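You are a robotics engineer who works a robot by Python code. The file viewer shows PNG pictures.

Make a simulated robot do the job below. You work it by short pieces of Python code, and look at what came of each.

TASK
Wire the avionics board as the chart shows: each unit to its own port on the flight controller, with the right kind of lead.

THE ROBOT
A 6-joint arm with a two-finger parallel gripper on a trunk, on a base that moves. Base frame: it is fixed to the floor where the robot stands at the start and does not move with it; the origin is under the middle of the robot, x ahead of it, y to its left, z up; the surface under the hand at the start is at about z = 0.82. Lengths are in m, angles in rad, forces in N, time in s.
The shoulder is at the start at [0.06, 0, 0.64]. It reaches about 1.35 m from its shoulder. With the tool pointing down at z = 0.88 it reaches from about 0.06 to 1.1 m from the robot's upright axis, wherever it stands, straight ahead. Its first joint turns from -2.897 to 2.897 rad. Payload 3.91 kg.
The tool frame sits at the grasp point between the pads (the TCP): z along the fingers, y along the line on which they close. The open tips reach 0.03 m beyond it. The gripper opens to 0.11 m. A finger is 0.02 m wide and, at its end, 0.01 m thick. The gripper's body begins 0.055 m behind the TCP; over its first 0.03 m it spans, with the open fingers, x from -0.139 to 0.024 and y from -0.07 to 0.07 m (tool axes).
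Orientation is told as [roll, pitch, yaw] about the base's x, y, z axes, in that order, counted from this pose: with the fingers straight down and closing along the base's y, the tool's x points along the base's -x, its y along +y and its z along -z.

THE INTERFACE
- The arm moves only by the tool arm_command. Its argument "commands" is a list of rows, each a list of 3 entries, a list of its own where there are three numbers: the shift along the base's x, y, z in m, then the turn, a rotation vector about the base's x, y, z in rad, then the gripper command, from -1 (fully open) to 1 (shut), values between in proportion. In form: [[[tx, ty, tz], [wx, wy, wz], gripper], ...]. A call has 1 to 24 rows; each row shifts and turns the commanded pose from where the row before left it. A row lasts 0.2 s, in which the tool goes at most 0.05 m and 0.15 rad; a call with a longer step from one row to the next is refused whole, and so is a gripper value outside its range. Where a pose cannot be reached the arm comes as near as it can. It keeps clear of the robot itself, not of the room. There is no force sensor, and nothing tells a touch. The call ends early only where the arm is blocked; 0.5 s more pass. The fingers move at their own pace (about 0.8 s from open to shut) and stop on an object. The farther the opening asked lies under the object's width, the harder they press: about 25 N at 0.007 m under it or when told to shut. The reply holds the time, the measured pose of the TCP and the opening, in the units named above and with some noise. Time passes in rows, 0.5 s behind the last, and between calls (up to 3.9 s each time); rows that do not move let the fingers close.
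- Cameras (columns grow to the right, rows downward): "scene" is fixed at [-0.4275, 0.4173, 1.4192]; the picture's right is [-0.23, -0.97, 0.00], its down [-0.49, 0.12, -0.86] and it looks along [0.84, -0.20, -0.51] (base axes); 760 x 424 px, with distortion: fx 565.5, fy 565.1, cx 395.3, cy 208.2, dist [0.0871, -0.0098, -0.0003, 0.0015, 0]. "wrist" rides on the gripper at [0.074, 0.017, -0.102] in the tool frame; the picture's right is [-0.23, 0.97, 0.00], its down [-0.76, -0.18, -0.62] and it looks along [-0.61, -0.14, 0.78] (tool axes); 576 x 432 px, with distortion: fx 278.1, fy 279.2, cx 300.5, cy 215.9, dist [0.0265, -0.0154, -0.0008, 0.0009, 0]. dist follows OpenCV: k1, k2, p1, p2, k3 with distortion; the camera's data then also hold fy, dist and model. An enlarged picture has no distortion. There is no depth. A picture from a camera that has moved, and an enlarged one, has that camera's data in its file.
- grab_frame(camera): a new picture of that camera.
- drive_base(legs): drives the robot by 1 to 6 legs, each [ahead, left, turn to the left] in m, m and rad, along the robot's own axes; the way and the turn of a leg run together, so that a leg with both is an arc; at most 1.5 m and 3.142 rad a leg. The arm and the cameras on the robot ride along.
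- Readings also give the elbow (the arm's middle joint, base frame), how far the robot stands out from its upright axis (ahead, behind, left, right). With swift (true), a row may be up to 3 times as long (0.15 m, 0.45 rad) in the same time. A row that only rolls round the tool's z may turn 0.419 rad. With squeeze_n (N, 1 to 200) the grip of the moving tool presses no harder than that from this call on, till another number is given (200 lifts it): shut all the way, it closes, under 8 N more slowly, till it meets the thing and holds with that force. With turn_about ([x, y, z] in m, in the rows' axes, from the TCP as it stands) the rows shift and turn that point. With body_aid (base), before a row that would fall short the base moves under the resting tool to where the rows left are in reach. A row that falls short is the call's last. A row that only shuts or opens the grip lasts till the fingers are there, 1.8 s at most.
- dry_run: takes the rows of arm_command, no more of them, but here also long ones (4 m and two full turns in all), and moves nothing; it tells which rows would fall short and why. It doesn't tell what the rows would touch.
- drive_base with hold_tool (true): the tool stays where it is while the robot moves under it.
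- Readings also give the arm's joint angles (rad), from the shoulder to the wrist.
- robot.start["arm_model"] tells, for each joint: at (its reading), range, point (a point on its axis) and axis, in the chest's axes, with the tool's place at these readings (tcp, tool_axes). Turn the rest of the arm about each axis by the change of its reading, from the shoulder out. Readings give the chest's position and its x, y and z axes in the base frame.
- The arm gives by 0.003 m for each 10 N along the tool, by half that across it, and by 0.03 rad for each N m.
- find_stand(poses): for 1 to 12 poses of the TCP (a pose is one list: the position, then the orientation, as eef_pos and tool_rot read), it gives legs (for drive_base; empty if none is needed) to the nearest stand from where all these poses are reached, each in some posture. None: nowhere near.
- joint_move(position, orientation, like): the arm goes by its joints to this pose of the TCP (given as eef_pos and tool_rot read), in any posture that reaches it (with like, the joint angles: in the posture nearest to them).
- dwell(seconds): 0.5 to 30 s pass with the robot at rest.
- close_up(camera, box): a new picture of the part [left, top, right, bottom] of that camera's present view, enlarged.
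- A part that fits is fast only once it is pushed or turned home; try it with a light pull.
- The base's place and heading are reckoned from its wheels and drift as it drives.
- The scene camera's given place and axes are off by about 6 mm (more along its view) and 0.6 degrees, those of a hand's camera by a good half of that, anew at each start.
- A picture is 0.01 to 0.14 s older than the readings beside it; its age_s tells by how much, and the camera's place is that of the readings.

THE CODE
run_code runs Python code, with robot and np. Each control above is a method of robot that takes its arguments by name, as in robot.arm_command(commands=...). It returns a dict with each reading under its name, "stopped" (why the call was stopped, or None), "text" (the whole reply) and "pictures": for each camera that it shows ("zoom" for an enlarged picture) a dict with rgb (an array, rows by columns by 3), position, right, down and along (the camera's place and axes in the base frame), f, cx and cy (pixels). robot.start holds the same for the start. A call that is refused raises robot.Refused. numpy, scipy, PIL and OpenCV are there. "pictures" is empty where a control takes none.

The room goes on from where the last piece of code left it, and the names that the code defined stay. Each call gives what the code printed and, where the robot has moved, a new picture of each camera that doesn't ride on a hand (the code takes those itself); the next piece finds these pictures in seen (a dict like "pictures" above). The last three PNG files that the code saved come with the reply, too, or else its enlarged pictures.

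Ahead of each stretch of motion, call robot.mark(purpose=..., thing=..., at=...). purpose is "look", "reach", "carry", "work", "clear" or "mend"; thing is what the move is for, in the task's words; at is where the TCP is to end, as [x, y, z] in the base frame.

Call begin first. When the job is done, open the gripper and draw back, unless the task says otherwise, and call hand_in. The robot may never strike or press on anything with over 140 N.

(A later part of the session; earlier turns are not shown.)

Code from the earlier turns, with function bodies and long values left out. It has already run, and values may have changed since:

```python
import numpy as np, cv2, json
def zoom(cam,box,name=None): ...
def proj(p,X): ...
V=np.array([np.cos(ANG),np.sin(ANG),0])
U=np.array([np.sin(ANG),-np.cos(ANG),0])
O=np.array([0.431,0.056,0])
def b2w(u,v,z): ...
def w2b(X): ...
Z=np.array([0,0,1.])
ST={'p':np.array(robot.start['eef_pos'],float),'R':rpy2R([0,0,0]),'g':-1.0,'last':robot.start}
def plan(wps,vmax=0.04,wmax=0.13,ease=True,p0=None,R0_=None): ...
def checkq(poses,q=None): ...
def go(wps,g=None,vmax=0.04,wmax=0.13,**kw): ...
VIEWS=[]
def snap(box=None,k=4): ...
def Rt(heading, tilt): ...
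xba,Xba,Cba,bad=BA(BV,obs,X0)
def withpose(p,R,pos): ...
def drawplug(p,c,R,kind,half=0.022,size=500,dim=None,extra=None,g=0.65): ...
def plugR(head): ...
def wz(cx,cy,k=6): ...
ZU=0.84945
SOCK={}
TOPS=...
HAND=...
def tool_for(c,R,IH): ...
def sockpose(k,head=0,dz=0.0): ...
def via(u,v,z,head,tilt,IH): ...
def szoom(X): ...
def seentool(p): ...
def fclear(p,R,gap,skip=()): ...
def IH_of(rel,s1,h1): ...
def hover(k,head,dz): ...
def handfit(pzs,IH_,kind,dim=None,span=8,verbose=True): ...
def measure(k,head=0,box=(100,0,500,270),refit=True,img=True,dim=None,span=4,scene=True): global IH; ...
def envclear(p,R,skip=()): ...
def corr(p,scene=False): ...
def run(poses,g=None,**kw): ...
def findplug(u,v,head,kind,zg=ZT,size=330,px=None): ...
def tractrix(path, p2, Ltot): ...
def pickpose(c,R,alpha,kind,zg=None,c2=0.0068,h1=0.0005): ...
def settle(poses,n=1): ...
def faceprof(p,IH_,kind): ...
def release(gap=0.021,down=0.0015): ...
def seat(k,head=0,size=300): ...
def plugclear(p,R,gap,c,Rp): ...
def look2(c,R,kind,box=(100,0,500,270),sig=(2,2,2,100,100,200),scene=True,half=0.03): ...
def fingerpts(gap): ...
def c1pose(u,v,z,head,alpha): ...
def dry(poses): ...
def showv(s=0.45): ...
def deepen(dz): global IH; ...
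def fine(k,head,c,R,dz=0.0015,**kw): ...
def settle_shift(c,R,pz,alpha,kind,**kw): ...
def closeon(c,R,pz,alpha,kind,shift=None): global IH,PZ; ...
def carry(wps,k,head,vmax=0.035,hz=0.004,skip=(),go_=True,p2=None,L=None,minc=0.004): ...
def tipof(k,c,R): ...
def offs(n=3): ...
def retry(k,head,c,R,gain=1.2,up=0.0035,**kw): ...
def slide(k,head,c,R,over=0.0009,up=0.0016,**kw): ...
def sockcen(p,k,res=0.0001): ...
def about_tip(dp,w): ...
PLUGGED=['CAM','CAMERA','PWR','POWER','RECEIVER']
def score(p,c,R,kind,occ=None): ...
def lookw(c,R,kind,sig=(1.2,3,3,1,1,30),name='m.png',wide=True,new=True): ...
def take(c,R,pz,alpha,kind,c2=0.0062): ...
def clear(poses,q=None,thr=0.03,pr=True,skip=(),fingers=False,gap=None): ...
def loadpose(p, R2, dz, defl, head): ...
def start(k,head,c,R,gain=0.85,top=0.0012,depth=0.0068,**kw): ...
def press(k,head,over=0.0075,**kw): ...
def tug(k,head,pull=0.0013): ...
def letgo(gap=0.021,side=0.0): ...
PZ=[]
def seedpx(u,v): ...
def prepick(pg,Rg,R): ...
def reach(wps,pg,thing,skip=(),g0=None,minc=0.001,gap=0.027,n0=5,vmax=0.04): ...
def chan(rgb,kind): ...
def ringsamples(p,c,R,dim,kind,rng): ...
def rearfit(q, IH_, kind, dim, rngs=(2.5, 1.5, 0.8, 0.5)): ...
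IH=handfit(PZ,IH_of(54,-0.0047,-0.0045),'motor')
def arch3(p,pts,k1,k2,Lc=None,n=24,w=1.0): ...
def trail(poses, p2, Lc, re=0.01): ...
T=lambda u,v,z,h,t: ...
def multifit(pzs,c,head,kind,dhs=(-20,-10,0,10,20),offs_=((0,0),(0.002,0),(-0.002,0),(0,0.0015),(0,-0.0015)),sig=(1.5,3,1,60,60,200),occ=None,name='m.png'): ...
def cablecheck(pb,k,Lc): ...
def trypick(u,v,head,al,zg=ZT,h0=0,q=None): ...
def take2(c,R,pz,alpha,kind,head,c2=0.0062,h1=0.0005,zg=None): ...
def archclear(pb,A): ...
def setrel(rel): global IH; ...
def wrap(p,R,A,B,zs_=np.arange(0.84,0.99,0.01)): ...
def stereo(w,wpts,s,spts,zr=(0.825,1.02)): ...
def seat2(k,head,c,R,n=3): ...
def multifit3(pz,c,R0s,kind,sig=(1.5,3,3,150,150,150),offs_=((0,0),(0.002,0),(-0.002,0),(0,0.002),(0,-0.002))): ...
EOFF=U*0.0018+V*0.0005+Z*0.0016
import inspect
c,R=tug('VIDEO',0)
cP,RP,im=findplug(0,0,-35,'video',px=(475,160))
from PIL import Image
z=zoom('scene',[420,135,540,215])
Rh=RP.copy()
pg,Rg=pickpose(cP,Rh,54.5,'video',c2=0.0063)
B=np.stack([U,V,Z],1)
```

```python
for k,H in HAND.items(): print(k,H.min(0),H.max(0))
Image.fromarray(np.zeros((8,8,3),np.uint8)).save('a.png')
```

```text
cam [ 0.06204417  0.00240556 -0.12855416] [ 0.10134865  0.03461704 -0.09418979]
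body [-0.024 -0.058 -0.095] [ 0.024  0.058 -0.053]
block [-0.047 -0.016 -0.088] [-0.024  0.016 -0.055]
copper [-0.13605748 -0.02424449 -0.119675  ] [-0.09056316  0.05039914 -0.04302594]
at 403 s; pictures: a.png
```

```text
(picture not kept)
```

```python
for h in (-43,-38,-33,-27.3,-20,-12):
    for al in (53,54.5,57,60):
        pg,Rg=pickpose(cP,plugR(h),al,'video',c2=0.0063)
        print(h,al,envclear(pg,Rg), np.round(w2b(pg+Rg@np.array([0.082,0.018,-0.111]))*1e3))
for al in (52,54,56,58,60):
    IHx=IH_of(al,0.0063-0.02*np.cos(np.radians(al)),0.0005)
    print(al,envclear(*tool_for(*sockpose('VTX',0),IHx)))
print(TOPS)
Image.fromarray(np.zeros((8,8,3),np.uint8)).save('a.png')
```

```text
-43 53 cam/board 2, cam/VIDEO 12 [ 69. 169. 847.]
-43 54.5 cam/board -3, cam/table 9 [ 69. 168. 843.]
-43 57 cam/board -10, cam/table 2 [ 69. 168. 836.]
-43 60 cam/board -14, cam/table -7 [ 69. 168. 828.]
-38 53 cam/board 2, cam/VIDEO 2 [ 79. 158. 847.]
-38 54.5 cam/board -3, cam/VIDEO 1 [ 78. 158. 843.]
-38 57 cam/board -10, cam/VIDEO -0 [ 78. 158. 836.]
-38 60 cam/board -15, cam/table -7 [ 79. 158. 828.]
-33 53 cam/VIDEO -4, cam/board 2 [ 89. 149. 847.]
-33 54.5 cam/VIDEO -4, cam/board -3 [ 89. 148. 843.]
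-33 57 cam/board -10, cam/VIDEO -5 [ 89. 148. 836.]
-33 60 cam/board -16, cam/table -7 [ 89. 149. 828.]
-27.3 53 cam/VIDEO -4, cam/board 2 [102. 139. 847.]
-27.3 54.5 cam/VIDEO -4, cam/board -3 [102. 139. 843.]
-27.3 57 cam/board -10, cam/VIDEO -4 [102. 139. 836.]
-27.3 60 cam/board -16, cam/table -7 [102. 139. 828.]
-20 53 cam/board 2, cam/VIDEO 10 [120. 129. 847.]
-20 54.5 cam/board -3, cam/table 9 [120. 128. 843.]
-20 57 cam/board -10, cam/table 2 [120. 128. 836.]
-20 60 cam/board -16, cam/table -7 [120. 129. 828.]
-12 53 cam/red -4, cam/board 2 [141. 120. 847.]
-12 54.5 cam/red -5, cam/board -3 [141. 120. 843.]
-12 57 cam/board -10, cam/red -6 [141. 120. 836.]
-12 60 cam/board -16, cam/table -7 [141. 120. 828.]
52 copper/board 9, copper/VIDEO 14
54 copper/board 14, copper/VIDEO 16
56 copper/VIDEO 18, copper/board 19
58 copper/VIDEO 21, copper/board 24
60 copper/VIDEO 24, copper/plug_VIDEO 24
{'FC': (-73, 78, -45, 42), 'blue': (-193, -133, 80, 110), 'CAMERA': (-87, -18, 107, 139), 'VIDEO': (22, 91, 107, 139), 'red': (137, 196, 79, 109), 'COMPASS': (165, 233, -19, 15), 'orange': (136, 195, -111, -80), 'POWER': (-5, 68, -145, -108), 'MODEM': (-98, -29, -143, -109), 'green': (-192, -133, -110, -79), 'RECEIVER': (-232, -162, -17.2, 17.3)}
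at 403 s; pictures: a.png
```

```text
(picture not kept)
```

```python
v=snap(); wb=corr(v['base'])
Image.fromarray(wb['rgb']).resize((1152,864),Image.LANCZOS).save('a.png')
sz=withpose(zoom('scene',[440,145,510,205]),*Cba[3]); Image.fromarray(sz['rgb']).save('b.png'); print(sz['rgb'].shape)
```

```text
(422, 760, 3)
at 403 s; pictures: a.png, b.png
```

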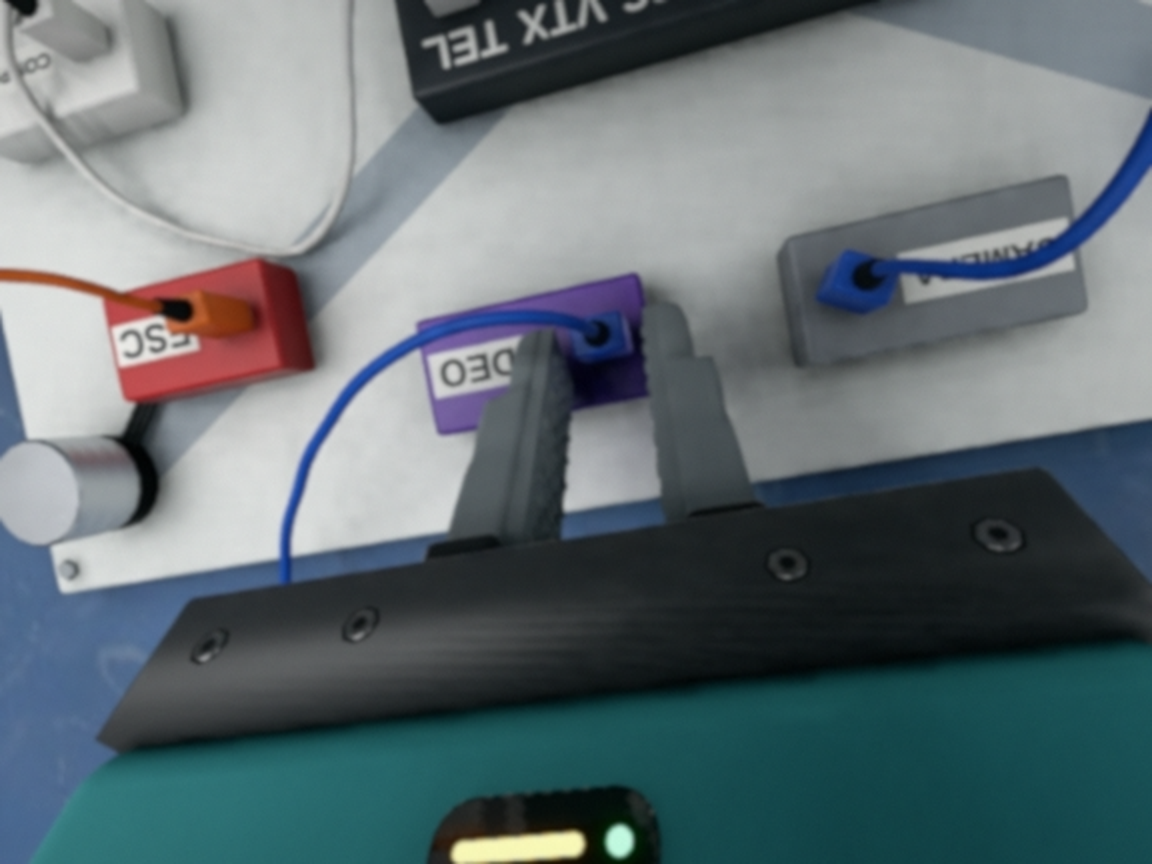

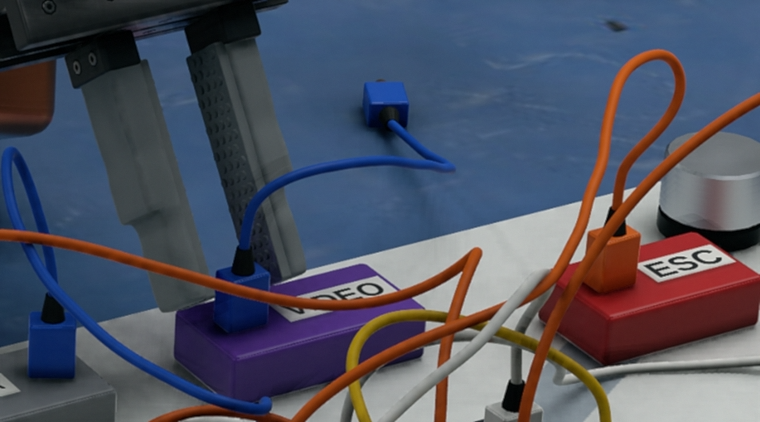

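```python
wp=np.array([(590,328),(560,318),(500,317),(450,325),(400,350),(350,390),(315,440),(293,500),(286,550),(286,580)])/2
sp=[(243,246),(248,220),(265,192),(300,173),(350,163),(400,162),(440,167),(452,166),(430,154),(405,135),(392,123)]
CB=stereo(wb,wp,sz,sp,zr=(0.825,0.95))
tail=cP-RP[:,0]*0.018
print(w2b(tail))
CBall=np.vstack([b2w(*SOCK['VIDEO'][:2],ZU+0.026),CB,tail])
for h in (-50,-43,-38,-27,-20,-15):
    for al in (51,):
        pg,Rg=pickpose(cP,plugR(h),al,'video',c2=0.0063)
        print(h,al,envclear(pg,Rg),archclear([(pg,Rg)],CBall))
Image.fromarray(np.zeros((8,8,3),np.uint8)).save('a.png')
```

```text
[35, 123, 878] 0.4; [39, 122, 892] 0.9; [50, 120, 898] 1.5; [61, 120, 898] 0.6; [74, 122, 895] 1.2; [90, 127, 890] 1.2; [96, 137, 897] 0.1; [122, 150, 875] 0.3; [136, 164, 864] 0.1; [142, 174, 859] 0.4; 
[0.18408433 0.25848603 0.82447596]
-50 51 cam/board 8, cam/table 19 {'body': (np.float64(0.0112), 0), 'fingers': (np.float64(0.0109), 0)}
-43 51 cam/board 7, cam/VIDEO 13 {'body': (np.float64(0.0125), 0), 'fingers': (np.float64(0.0123), 0)}
-38 51 cam/VIDEO 3, cam/board 7 {'body': (np.float64(0.0135), 0), 'fingers': (np.float64(0.0129), 0)}
-27 51 cam/VIDEO -3, cam/board 7 {'cam': (np.float64(0.0135), 0), 'body': (np.float64(0.0148), 0), 'fingers': (np.float64(0.0141), 0)}
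-20 51 cam/board 7, cam/VIDEO 10 {'cam': (np.float64(0.0105), 0), 'body': (np.float64(0.0141), 0), 'fingers': (np.float64(0.0121), 0)}
-15 51 cam/red -1, cam/board 7 {'cam': (np.float64(0.0151), 0), 'body': (np.float64(0.0134), 0), 'fingers': (np.float64(0.0117), 0)}
at 403 s; pictures: a.png
```

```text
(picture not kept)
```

```python
print(np.round(B.T@Rt(0,36),2)); print(np.round(B.T@Rt(-43,52),2)); 
Rh=plugR(-43); pg,Rg=pickpose(cP,Rh,52,'video',c2=0.0063,h1=0.0008); print(np.round(B.T@Rg,2),w2b(pg),envclear(pg,Rg))
print(T(100,200,950,-20,10))
Image.fromarray(np.zeros((8,8,3),np.uint8)).save('a.png')
```

```text
[[ 0.   -1.    0.  ]
 [-0.81  0.    0.59]
 [-0.59 -0.   -0.81]]
[[-0.42 -0.73  0.54]
 [-0.45  0.68  0.58]
 [-0.79  0.   -0.62]]
[[-0.42 -0.73  0.54]
 [-0.45  0.68  0.58]
 [-0.79  0.   -0.62]] [0.17631422 0.25729705 0.84664993] cam/board 5, cam/VIDEO 13
(array([218.26874075, -50.40902456, 950.        ]), array([[-0.97851962,  0.1128251 ,  0.17253941],
       [ 0.11111103,  0.99361486, -0.01959187],
       [-0.17364818,  0.        , -0.98480775]]))
at 403 s; pictures: a.png
```

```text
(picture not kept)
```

```python
wps=[(ST['p']-ST['R'][:,2]*0.04,ST['R'],0.02),T(0.085,0.215,0.945,-16,-4),T(0.15,0.25,0.925,-40,38)]+prepick(pg,Rg,Rh)
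poses=plan(wps); qs,m=checkq(poses); print(len(poses),np.round(m,2)); res=clear(poses,fingers=True,skip=('plug_VIDEO',))
print(archclear(poses[3:],CBall))
for p,R in poses: print(np.round(w2b(p)*1e3),np.round(w2b(p+R@np.array([0.082,0.018,-0.111]))*1e3),np.round(w2b(p+R@np.array([-0.113,0.013,-0.08]))*1e3))
Image.fromarray(np.zeros((8,8,3),np.uint8)).save('a.png')
```

```text
19 [2.4  1.61 0.66 1.75 0.09 1.32]
clear: cam/VIDEO 10@18, fingers/VIDEO 10@0, fingers/table 15@18, cam/board 19@18, fingers/board 28@0, copper/table 29@0 | q [-0.46  0.18  0.    1.9  -1.11  0.81  1.69]
{'fingers': (np.float64(0.0175), 15)}
[ 33. 151. 889.] [  16.  151. 1027.] [ 21. 290. 887.]
[ 33. 162. 905.] [  15.  161. 1043.] [ 21. 300. 903.]
[ 36. 175. 918.] [  17.  168. 1056.] [ 27. 314. 923.]
[ 44. 188. 929.] [  22.  166. 1064.] [ 42. 325. 949.]
[ 55. 197. 936.] [  29.  162. 1069.] [ 60. 331. 972.]
[ 67. 204. 942.] [  37.  157. 1069.] [ 78. 334. 992.]
[ 79. 211. 945.] [  44.  151. 1065.] [  96.  333. 1009.]
[ 89. 218. 945.] [  47.  148. 1058.] [ 111.  332. 1022.]
[ 99. 225. 944.] [  47.  148. 1047.] [ 123.  330. 1033.]
[109. 232. 943.] [  48.  149. 1035.] [ 134.  326. 1042.]
[119. 239. 940.] [  48.  151. 1021.] [ 144.  321. 1049.]
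[129. 245. 937.] [  49.  154. 1005.] [ 152.  314. 1055.]
[138. 248. 932.] [ 50. 157. 987.] [ 159.  305. 1058.]
[147. 250. 927.] [ 50. 159. 968.] [ 164.  293. 1058.]
[156. 249. 915.] [ 53. 159. 941.] [ 165.  280. 1050.]
[163. 248. 892.] [ 57. 159. 904.] [ 163.  268. 1030.]
[167. 248. 874.] [ 60. 160. 878.] [ 162.  262. 1012.]
[169. 251. 865.] [ 62. 162. 869.] [ 164.  265. 1003.]
[170. 252. 861.] [ 63. 164. 865.] [165. 266. 999.]
at 403 s; pictures: a.png
```

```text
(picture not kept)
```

```python
r=reach(wps,pg,'blue video lead, second plug',skip=('plug_VIDEO',))
c,R,pz=lookw(cP,RP,'video',sig=(1.2,3,3,1,1,100))
z=zoom('scene',[400,120,530,215]); Image.fromarray(z['rgb']).save('b.png')
Image.fromarray(VIEWS[-1]['base']['rgb']).save('a.png')
```

```text
19 [2.4  1.61 0.66 1.75 0.09 1.32]
clear: cam/VIDEO 10@18, fingers/VIDEO 10@0, fingers/table 15@18, cam/board 19@18, fingers/board 28@0, copper/table 29@0 | q [-0.46  0.18  0.    1.9  -1.11  0.81  1.69]
t 407.6 b [171.9 250.8 865.6] dp [-1.2 -1.8  4.6] dR [ 0.    -0.005  0.002] gap 0.0267 q [-0.46  0.17  0.    1.91 -1.12  0.81  1.68] stopped None
scores [np.int64(102), np.int64(102), np.int64(102), np.int64(102), np.int64(102), np.int64(49), np.int64(102), np.int64(13), np.int64(98)] plug [195.6 275.  823.3] [-27.8   0.   -0. ]
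C1 in plug axes (mm) [-13.6    4.42  13.6 ] tilt 51.1 y-axis [0.26  0.966 0.002]
at 408 s; pictures: scene, m.png, b.png, a.png
```

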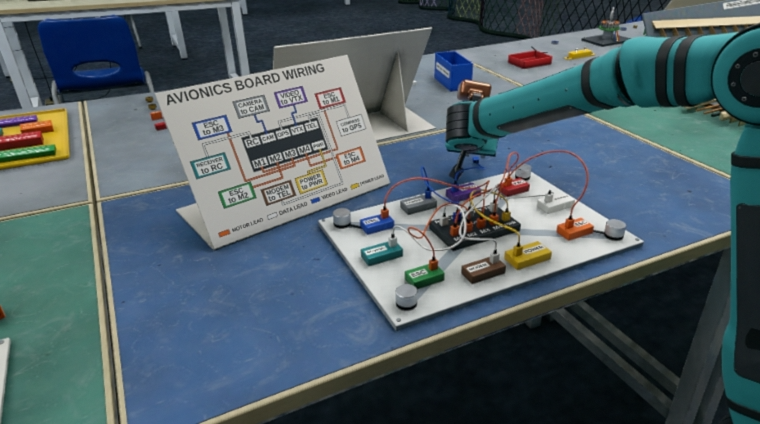

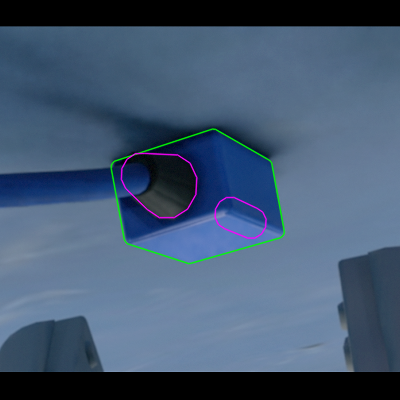

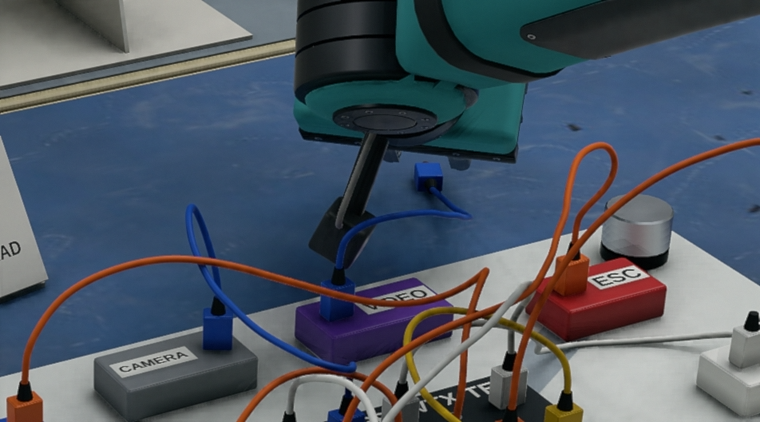

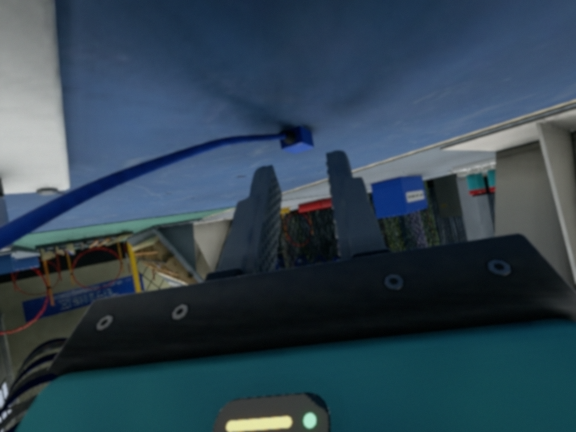

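```python
take2(c,R,pz,52.3,'video',-43,c2=0.0062,h1=0.0006)
z=zoom('scene',[430,135,500,195]); Image.fromarray(z['rgb']).save('b.png')
print(envclear(ST['p']+EOFF,ST['R']))
```

```text
t 408.4 b [178.4 255.5 845.9] dp [-1.9 -2.5  2.8] dR [-0.001 -0.011 -0.008] gap 0.0267 q [-0.45  0.19  0.    1.92 -1.16  0.8   1.73] stopped None
scores [np.int64(104), np.int64(104), np.int64(104), np.int64(104), np.int64(104)] plug [194.7 276.  823. ] [-28.3   0.    0. ]
C1 in plug axes (mm) [-5.82  0.42 -4.29] tilt 51.6 y-axis [0.261 0.965 0.002]
shift [ 0.3  1.1 -0.1]
t 409.3 b [176.5 256.6 846.7] dp [-1.6 -1.5  3.7] dR [-0.001 -0.009  0.002] gap 0.0128 q [-0.45  0.19  0.    1.92 -1.16  0.79  1.73] stopped None
ring n 19 med 0.06 dr 0.14 rel cands [(np.float64(53.3), 0.35), (np.float64(51.6), 0.12), (np.float64(50.3), 0.05), (np.float64(48.1), 0.05)]
C1 in plug axes (mm) [-6.05 -0.32 -5.77] tilt 53.3 y-axis [-0.  1. -0.]
cam/board 2, cam/table 14
at 409 s; pictures: scene, m.png, b.png
```

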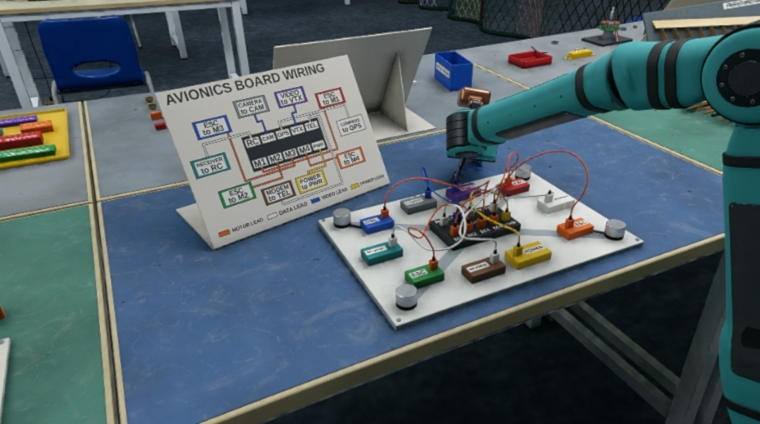

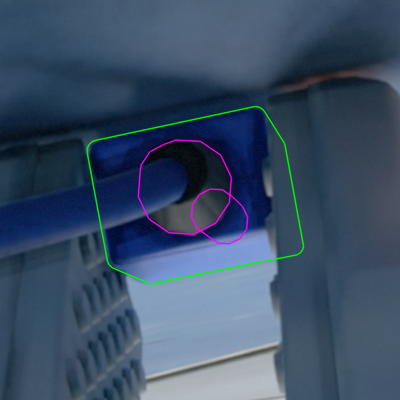

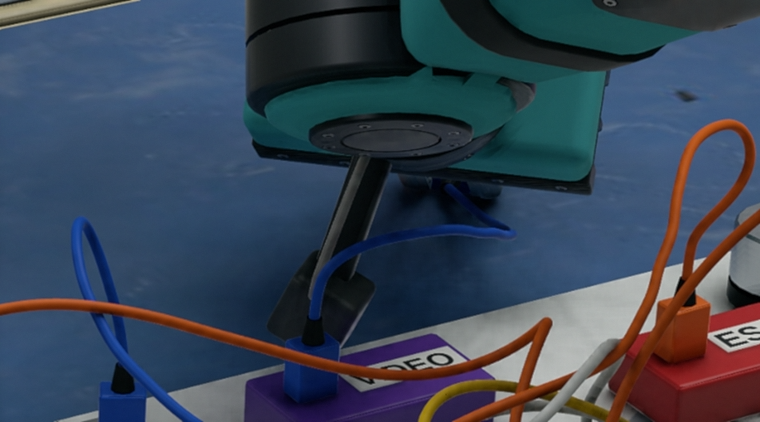

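```python
import cv2
sz2=withpose(zoom('scene',[435,170,530,235]),*Cba[3])
im=sz2['rgb'].copy()
for zz in (ZU,0.86,0.87,0.88,0.89,0.90,0.91,0.92):
    x,y=proj(sz2,b2w(*SOCK['VTX'][:2],zz))[0]; cv2.circle(im,(int(x),int(y)),2,(255,0,255),-1)
Image.fromarray(im).resize((1520,int(im.shape[0]*2)),Image.LANCZOS).save('a.png')
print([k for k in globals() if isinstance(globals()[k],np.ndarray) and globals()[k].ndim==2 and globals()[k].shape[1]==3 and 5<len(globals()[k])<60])
print(len(VIEWS))
```

```text
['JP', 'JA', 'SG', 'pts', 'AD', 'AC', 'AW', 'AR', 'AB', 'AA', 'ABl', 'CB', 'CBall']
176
at 409 s; pictures: a.png
```

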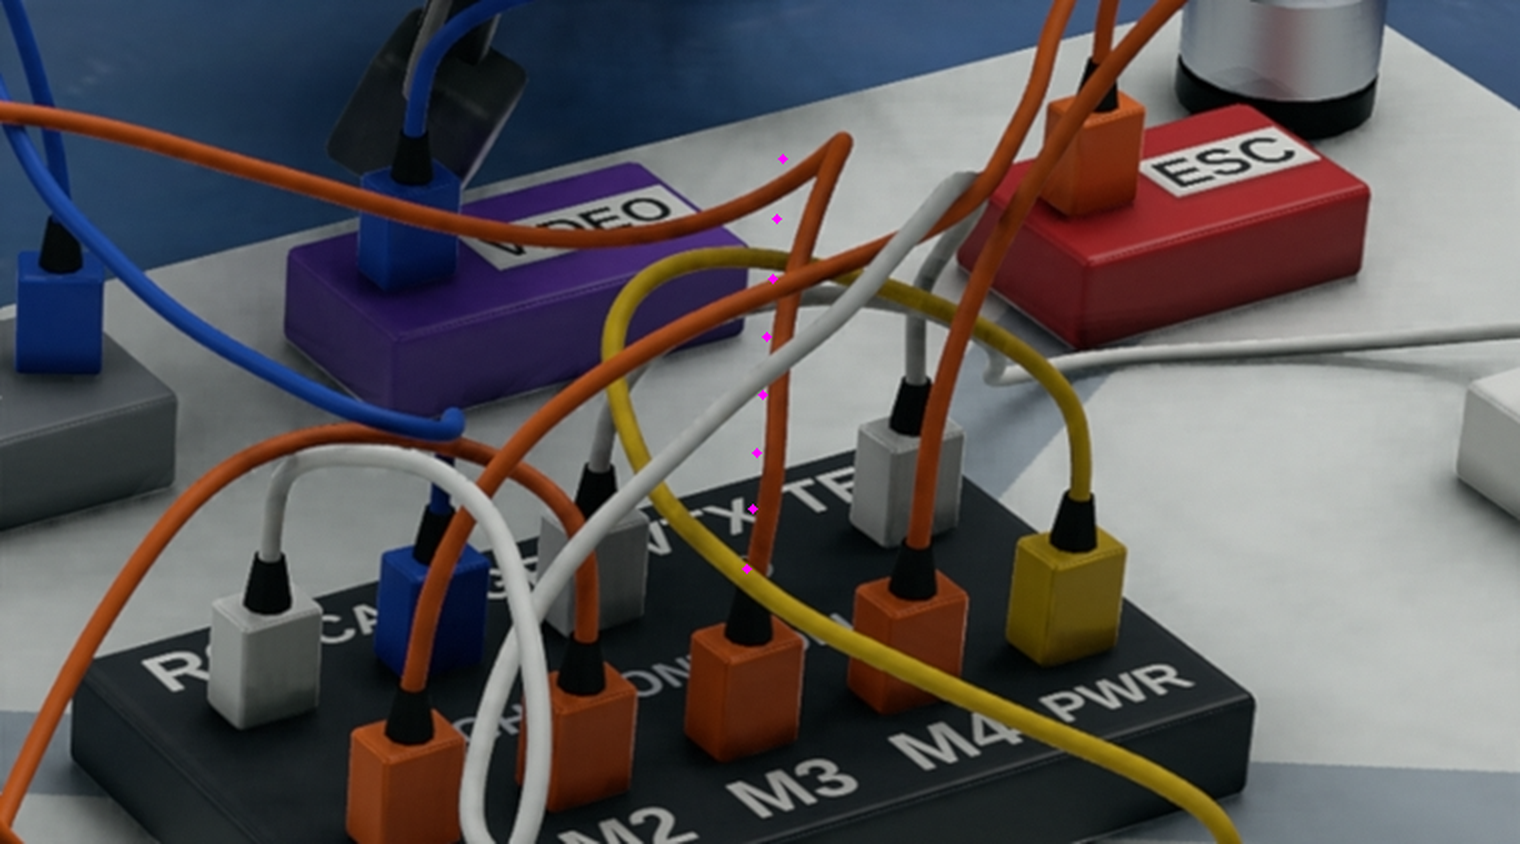

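```python
sz3=withpose(zoom('scene',[435,75,525,135]),*Cba[3])
im=sz3['rgb'].copy()
pt,Rt_=ST['p']+EOFF,ST['R']
for k,col in (('copper',(255,255,0)),('block',(255,0,255))):
    for x,y in proj(sz3,pt+HAND[k]@Rt_.T)[::3]: cv2.circle(im,(int(x),int(y)),1,col,-1)
Image.fromarray(np.hstack([sz3['rgb'],im])).save('a.png')
ps,Rs=tool_for(*sockpose('VTX',0),IH)
print(np.round(w2b(ps)*1e3,1),envclear(ps,Rs))
for k in ('copper','block','body'):
    P=w2b(ps+HAND[k]@Rs.T)*1e3; 
    m=np.abs(P[:,0]-36)<8
    print(k,P.min(0).round(),P.max(0).round(), 'near u=36:',P[m].min(0).round(),P[m].max(0).round())
import matplotlib
```

```text
[ 31.9  39.2 882.6] copper/board 10, copper/VIDEO 10
copper [-18. 147. 841.] [ 57. 211. 919.] near u=36: [ 28. 147. 841.] [ 44. 205. 912.]
block [ 16.  91. 899.] [ 48. 129. 939.] near u=36: [ 32.  91. 899.] [ 40. 129. 939.]
body [-26.  51. 911.] [ 90. 115. 973.] near u=36: [ 28.  52. 911.] [ 44. 115. 973.]
Traceback (most recent call last):
  File "code245", line 13, in <module>
    import matplotlib
ModuleNotFoundError: No module named 'matplotlib'
at 409 s; pictures: a.png
```

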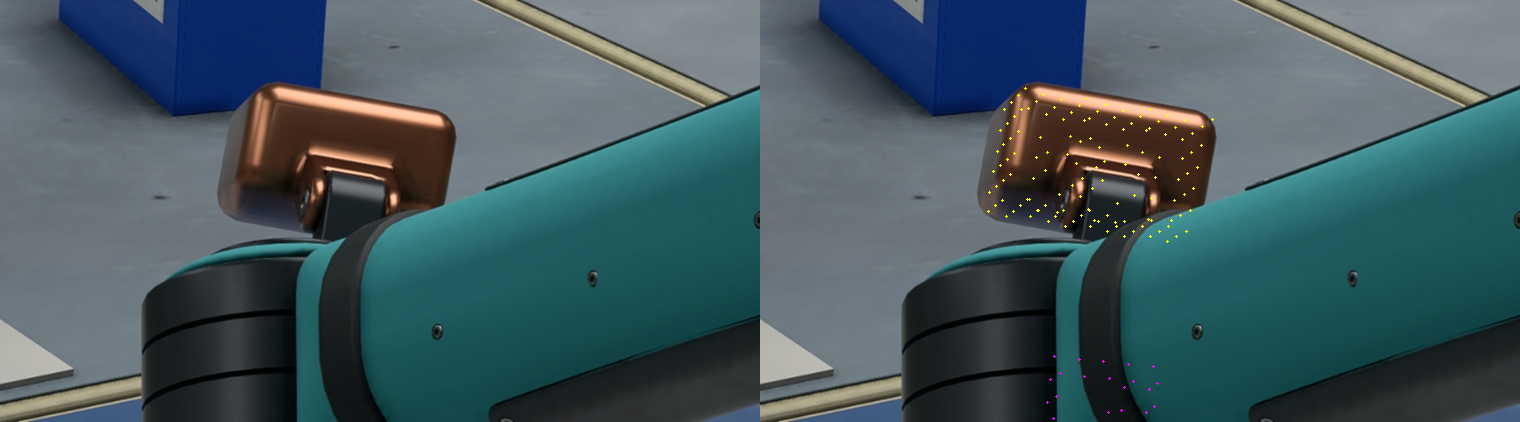

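```python
im=sz2['rgb'].copy()
for k,col in zip(('AW','AR','AB','AA','ABl'),((255,0,255),(0,255,0),(0,255,255),(255,255,0),(255,0,0))):
    A=globals()[k]; print(k,np.round(w2b(A)*1e3).astype(int).tolist())
    for x,y in proj(sz2,A): cv2.circle(im,(int(x),int(y)),2,col,-1)
Image.fromarray(im).resize((1520,int(im.shape[0]*2)),Image.LANCZOS).save('a.png')
print([ (i,np.round(w2b(np.array(v['base']['position']))*1e3).astype(int).tolist()) for i,v in list(enumerate(VIEWS))[-22:]])
```

```text
AW [[190, 16, 853], [181, 44, 847], [165, 67, 850], [148, 82, 852], [133, 91, 851], [116, 90, 855], [100, 81, 865], [89, 68, 873], [83, 58, 878]]
AR [[-48, 17, 891], [-58, 13, 888], [-56, -10, 907], [-59, -36, 918], [-68, -62, 921], [-78, -83, 917], [-90, -101, 907], [-124, -102, 888], [-148, -82, 883], [-101, -55, 939]]
AB [[-26, 16, 893], [-34, 2, 901], [-44, -7, 910], [-51, -3, 913], [-57, 13, 913], [-58, 36, 915]]
AA [[-55, -21, 875], [-54, -20, 889], [-51, -18, 903], [-45, -15, 916], [-38, -9, 926], [-30, -1, 935], [-21, 7, 942], [-11, 16, 947], [-1, 25, 951], [10, 34, 954], [20, 43, 957], [32, 52, 959], [44, 59, 962], [56, 65, 964], [70, 70, 964], [84, 73, 963], [98, 75, 961], [111, 77, 956], [124, 78, 950], [135, 80, 941], [144, 82, 930], [149, 85, 917], [151, 89, 904], [151, 92, 890], [151, 94, 875]]
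ABl [[-144, 94, 875], [-143, 93, 890], [-139, 89, 903], [-135, 84, 916], [-130, 77, 927], [-124, 68, 937], [-118, 59, 946], [-112, 48, 953], [-106, 37, 960], [-100, 24, 964], [-94, 12, 968], [-87, -1, 970], [-79, -12, 971], [-69, -22, 972], [-57, -30, 972], [-43, -34, 973], [-29, -34, 972], [-16, -32, 967], [-5, -28, 959], [1, -24, 946], [4, -21, 933], [5, -20, 918], [5, -20, 904], [4, -21, 890], [3, -21, 875]]
[(154, [133, 165, 877]), (155, [133, 165, 877]), (156, [139, 162, 876]), (157, [136, 151, 853]), (158, [134, 152, 851]), (159, [-17, -108, 1022]), (160, [-18, -110, 1019]), (161, [-16, -109, 1014]), (162, [-16, -110, 1009]), (163, [-16, -109, 1011]), (164, [-16, -109, 1011]), (165, [182, 419, 863]), (166, [178, 422, 844]), (167, [178, 422, 844]), (168, [15, 142, 1019]), (169, [16, 142, 1012]), (170, [16, 142, 1008]), (171, [15, 143, 1008]), (172, [15, 143, 1008]), (173, [72, 170, 868]), (174, [77, 177, 849]), (175, [77, 177, 849])]
at 409 s; pictures: a.png
```

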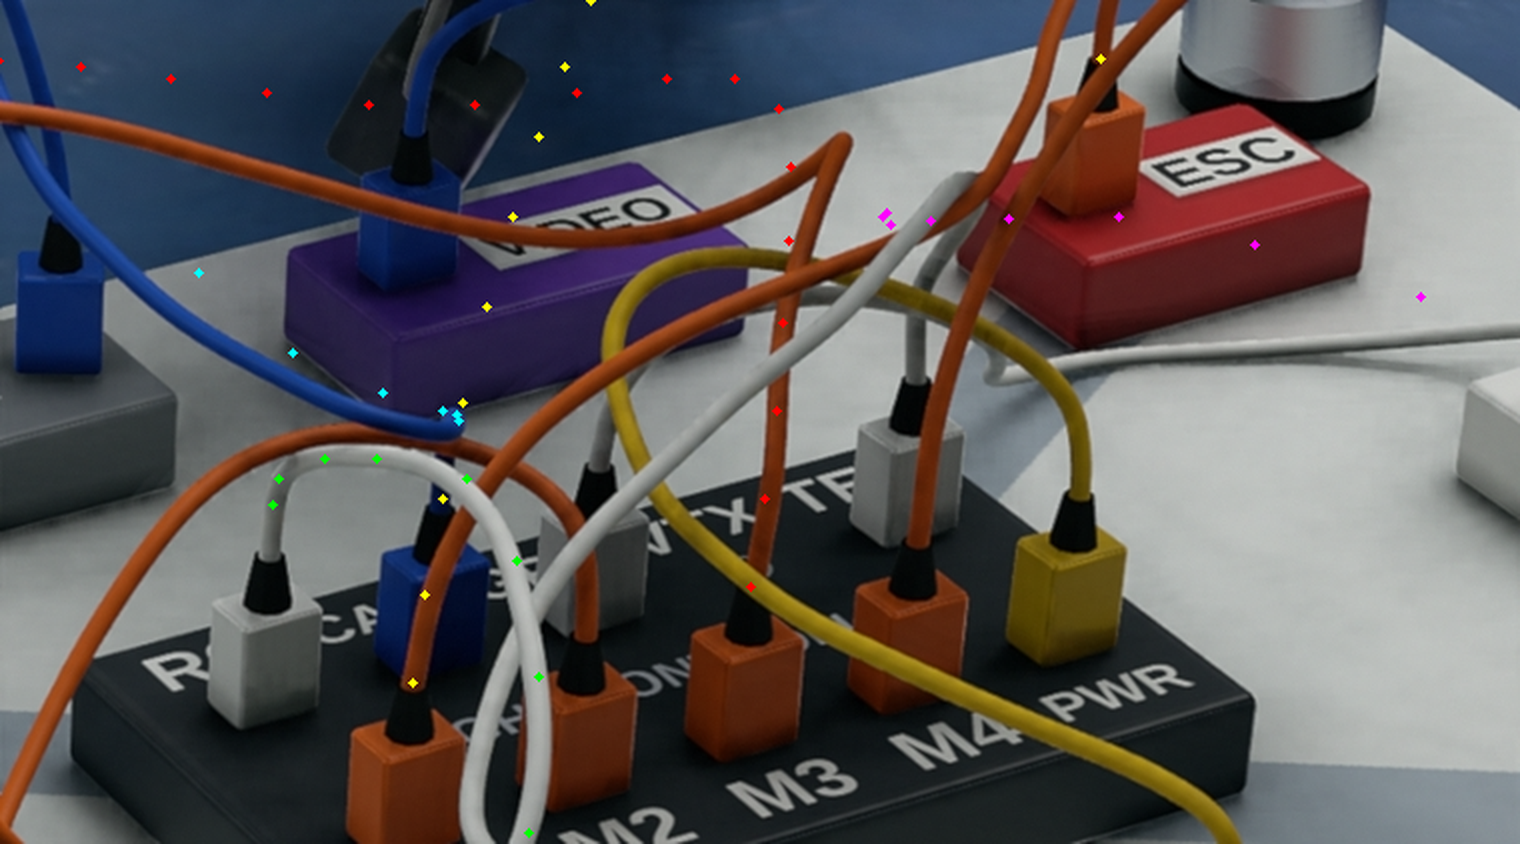

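```python
def vi(u,v,z,h,t): return via(u/1e3,v/1e3,z/1e3,h,t,IH)
tl=-(90-53.3)
wps=[(ST['p']+Z*0.028,ST['R'],0.02),vi(178,245,895,-34,22),vi(122,160,905,-10,-22),vi(68,82,893,0,tl)]
pb=plan(wps,vmax=0.035); qs,m=checkq(pb); print(len(pb),np.round(m,2)); res=clear(pb,fingers=True)
print(archclear(pb[:8],CBall[:8])); cablecheck(pb,'VIDEO',0.25)
for p,R in pb: print(np.round(w2b(p+R@IH[0])*1e3),np.round(w2b(p+R@np.array([0.082,0.018,-0.111]))*1e3),np.round(w2b(p+R@np.array([-0.113,0.013,-0.08]))*1e3))
Image.fromarray(np.zeros((8,8,3),np.uint8)).save('a.png')
```

```text
17 [2.41 1.62 0.67 1.73 0.11 1.3 ]
clear: fingers/table 8@0, cam/board 11@0, cam/VIDEO 15@0, cam/table 23@0 | q [-0.42  0.27  0.    1.6   0.12  1.9   0.18]
{}
cable use max 218 of 250 [218, 195, 168, 127, 83]
[191. 276. 833.] [ 68. 170. 857.] [170. 272. 992.]
[191. 276. 852.] [ 68. 170. 877.] [ 171.  273. 1011.]
[189. 272. 867.] [ 72. 165. 911.] [ 180.  283. 1027.]
[186. 266. 880.] [ 77. 160. 941.] [ 188.  292. 1038.]
[183. 258. 889.] [ 83. 155. 968.] [ 196.  298. 1044.]
[180. 249. 894.] [ 89. 150. 990.] [ 202.  303. 1043.]
[176. 240. 896.] [  95.  147. 1005.] [ 203.  310. 1038.]
[171. 230. 897.] [ 100.  145. 1019.] [ 199.  316. 1030.]
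[165. 220. 898.] [ 103.  144. 1031.] [ 193.  320. 1021.]
[157. 209. 900.] [ 105.  144. 1042.] [ 184.  323. 1010.]
[148. 197. 901.] [ 106.  144. 1051.] [173. 323. 999.]
[138. 184. 903.] [ 105.  144. 1059.] [159. 319. 986.]
[128. 169. 904.] [ 103.  143. 1065.] [144. 313. 972.]
[115. 149. 905.] [  95.  139. 1068.] [124. 300. 958.]
[ 96. 122. 901.] [  78.  125. 1064.] [ 95. 277. 939.]
[ 77.  94. 895.] [  59.  110. 1058.] [ 68. 252. 922.]
[ 68.  82. 893.] [  50.  103. 1055.] [ 55. 241. 914.]
at 409 s; pictures: a.png
```

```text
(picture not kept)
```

```python
robot.mark(purpose='carry',thing='blue video lead plug to VTX',at=[float(x) for x in hover('VTX',0,-0.0075)[0]])
run(pb)
v=snap(); wb=corr(v['base'])
im=cv2.resize(wb['rgb'],(1152,864),interpolation=cv2.INTER_LANCZOS4)
for zz in (ZU,0.87,0.89):
    x,y=proj(wb,b2w(*SOCK['VTX'][:2],zz))[0]*2; cv2.circle(im,(int(x),int(y)),3,(255,0,255),-1)
Image.fromarray(im).save('a.png')
sz2=withpose(zoom('scene',[425,150,535,235]),*Cba[3])
im=sz2['rgb'].copy()
for zz in (ZU,0.86,0.87,0.88,0.89,0.90,0.91,0.92):
    x,y=proj(sz2,b2w(*SOCK['VTX'][:2],zz))[0]; cv2.circle(im,(int(x),int(y)),2,(255,0,255),-1)
Image.fromarray(im).resize((1520,int(im.shape[0]*2)),Image.LANCZOS).save('b.png')
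```

```text
t 413.2 b [ 69.2  99.7 919.9] dp [-2.2 -1.5  2.8] dR [ 0.002 -0.004 -0.01 ] gap 0.0127 q [-0.42  0.26  0.    1.61  0.12  1.9   0.19] stopped None
at 413 s; pictures: scene, a.png, b.png
```

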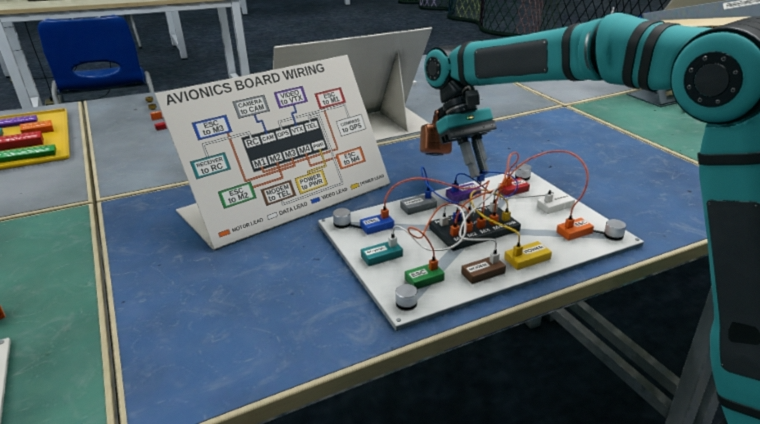

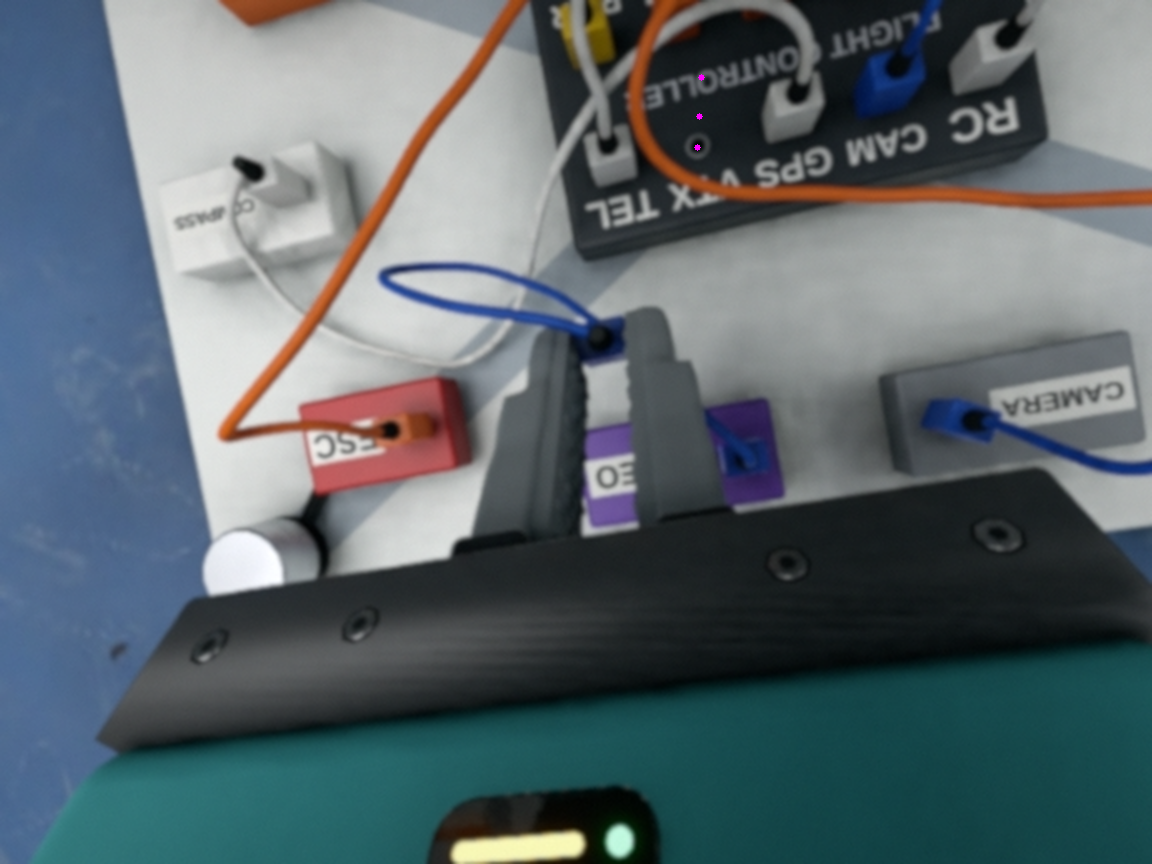

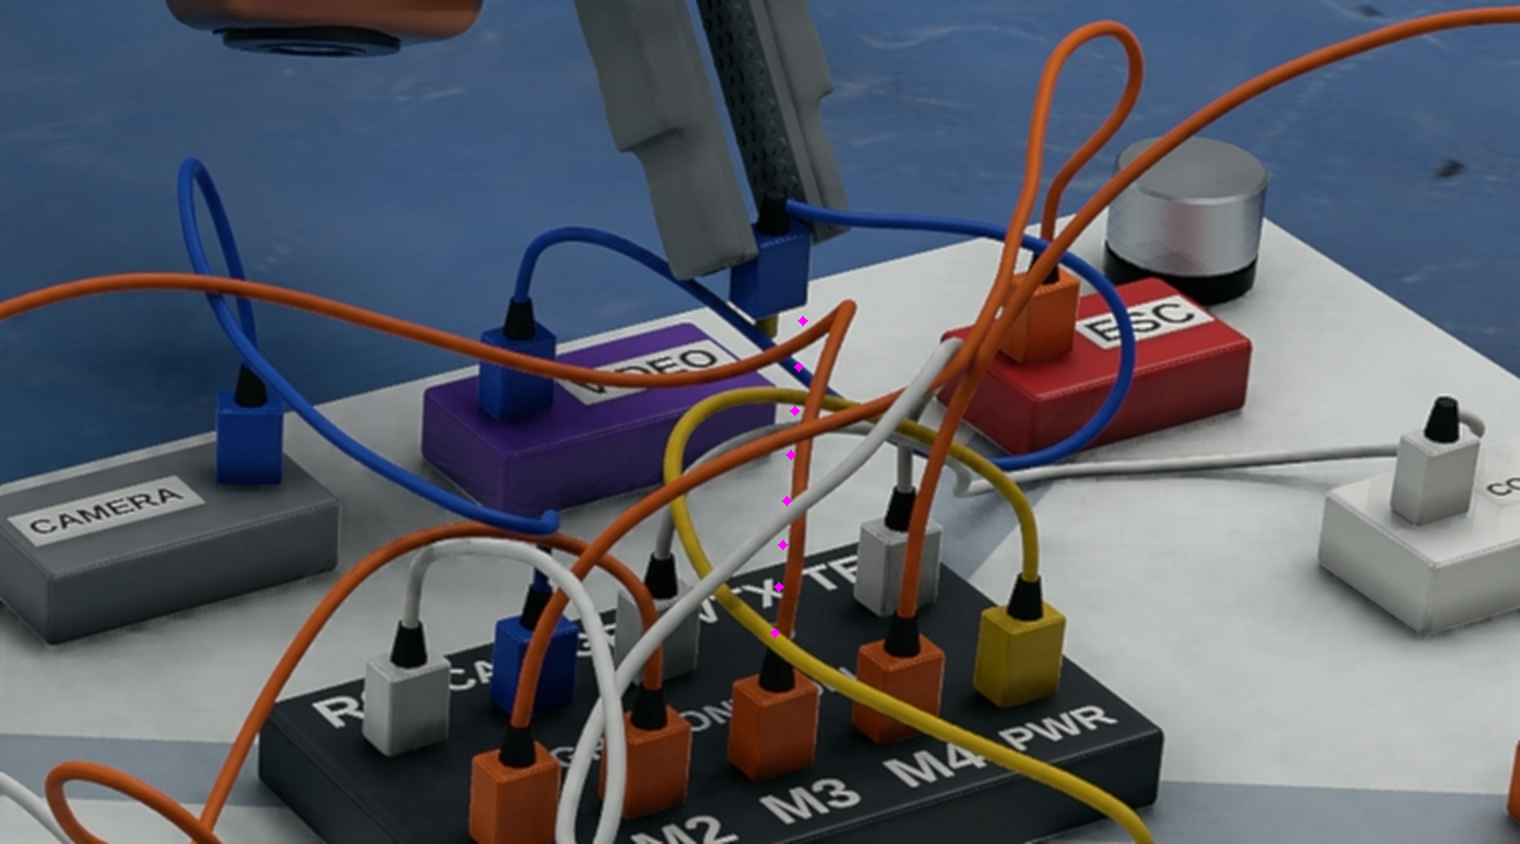

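```python
print('blue')
wpb=np.array([(742,455),(725,432),(708,415),(590,318),(560,297),(530,283),(480,268),(430,266),(390,272),(383,279),(420,297),(470,309),(520,316),(570,327)])/2
spb=np.array([(520,298),(530,255),(560,235),(610,240),(670,272),(720,308),(770,347),(840,398),(900,432),(960,458),(1010,465),(1070,450),(1115,405),(1130,350),(1115,295),(1070,258),(1000,232),(920,220),(850,218),(790,208)])/2
B1=stereo(wb,wpb[:9],sz2,spb[:14],zr=(0.83,0.92)); B2=stereo(wb,wpb[9:],sz2,spb[12:],zr=(0.85,0.95))
print('M3 orange')
wpo=np.array([(668,5),(648,40),(637,90),(645,140),(675,175),(720,190),(780,194),(850,195),(950,197),(1050,200),(1140,198)])/2
spo=np.array([(790,600),(797,520),(808,430),(825,360),(850,305),(810,340),(760,365),(700,379),(630,381),(550,368),(450,342),(350,314),(250,290),(150,280),(50,297),(0,315)])/2
O3=stereo(wb,wpo,sz2,spo,zr=(0.86,0.99))
print('GPS white')
wpw=np.array([(805,70),(803,35),(780,8),(730,3),(690,15),(630,60),(590,110),(560,160),(540,220),(528,280),(495,340),(460,360)])/2
spw=np.array([(662,555),(668,510),(690,475),(740,440),(800,427),(860,430),(920,448),(955,470),(962,493)])/2
W3=stereo(wb,wpw,sz2,spw,zr=(0.83,0.95))
print('M1 orange')
wpr=np.array([(520,0),(470,75),(420,140),(370,225),(320,305),(260,385),(226,435)])/2
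spr=np.array([(520,725),(535,640),(590,555),(680,485),(780,440),(880,405),(950,375),(995,310),(1025,200),(1040,100),(1070,40),(1105,25),(1135,50)])/2
R3=stereo(wb,wpr,sz2,spr,zr=(0.86,0.99))
pt,Rt_=seentool(corr(wz(300,170,6))); print('plug',np.round(w2b(pt+Rt_@IH[0])*1e3,1))
Image.fromarray(np.zeros((8,8,3),np.uint8)).save('a.png')
```

```text
blue
[39, 119, 891] 0.3; [43, 112, 894] 0.5; [46, 107, 894] 1.0; [75, 71, 871] 0.3; [85, 61, 864] 0.3; [95, 52, 858] 0.5; [112, 43, 856] 0.5; [127, 41, 863] 0.4; [135, 44, 876] 0.8; 
[136, 47, 880] 0.2; [117, 60, 899] 0.9; [102, 68, 903] 0.5; [89, 73, 905] 0.3; [76, 78, 907] 1.0; 
M3 orange
[40, 17, 918] 0.9; [45, 23, 918] 0.5; [49, 30, 912] 0.4; [49, 35, 898] 0.4; [43, 44, 896] 0.4; [32, 49, 892] 1.2; [18, 54, 893] 0.4; [3, 60, 897] 0.5; [-16, 68, 903] 1.4; [-32, 75, 910] 1.1; [-45, 79, 915] 1.0; 
GPS white
[3, 20, 881] 0.1; [6, 17, 893] 1.0; [12, 14, 900] 0.2; [24, 10, 902] 1.1; [33, 10, 901] 1.4; [49, 12, 894] 1.1; [63, 17, 885] 0.9; [75, 23, 874] 0.3; [87, 34, 862] 1.0; [96, 51, 856] 0.3; [116, 66, 841] 10.4; [132, 70, 840] 35.7; 
M1 orange
[71, 9, 921] 0.3; [85, 23, 923] 0.6; [97, 36, 928] 0.7; [110, 53, 932] 0.9; [125, 67, 933] 0.2; [143, 81, 932] 0.4; [160, 89, 926] 0.3; 
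plug [ 69.5  82.5 894.7]
at 413 s; pictures: a.png
```

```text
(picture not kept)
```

```python
p=corr(wz(300,170,6)); pt,Rt_=seentool(p); c,R=pt+Rt_@IH[0],Rt_@IH[1]
s=szoom(c) if False else None
Image.fromarray(drawplug(p,c,R,'video',half=0.016,size=400)).save('m.png')
```

```text
at 413 s; pictures: m.png
```

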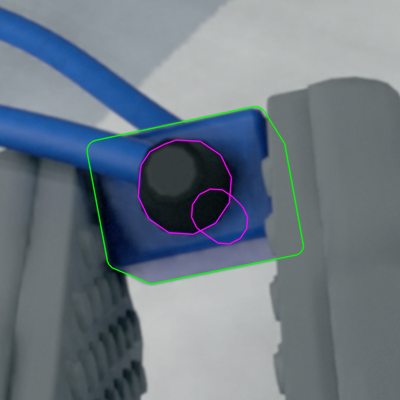

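```python
IH_old=IH
IH2=handfit([p],IH,'video',span=5)
IH3=handfit([PZ[0],p],IH,'video',span=5)
zs=withpose(zoom('scene',[470,163,495,183]),*Cba[3])
ims=[]
for rel in (51.5,53.3,55):
    IH=IH2; setrel(rel); c,R=pt+Rt_@IH[0],Rt_@IH[1]
    ims.append(np.vstack([drawplug(p,c,R,'video',half=0.012,size=480),drawplug(zs,c,R,'video',half=0.022,size=480)]))
IH=IH_old
Image.fromarray(np.hstack(ims)).save('m.png')
```

```text
ring n 36 med 0.06 dr -0.02 rel cands [(np.float64(52.6), 1.69), (np.float64(57.5), 0.11), (np.float64(55.9), 0.11), (np.float64(57.0), 0.11)]
ring n 36 med 0.06 dr -0.02 rel cands [(np.float64(52.6), 0.76), (np.float64(56.0), 0.06), (np.float64(57.0), 0.06), (np.float64(55.1), 0.05)]
at 413 s; pictures: m.png
```

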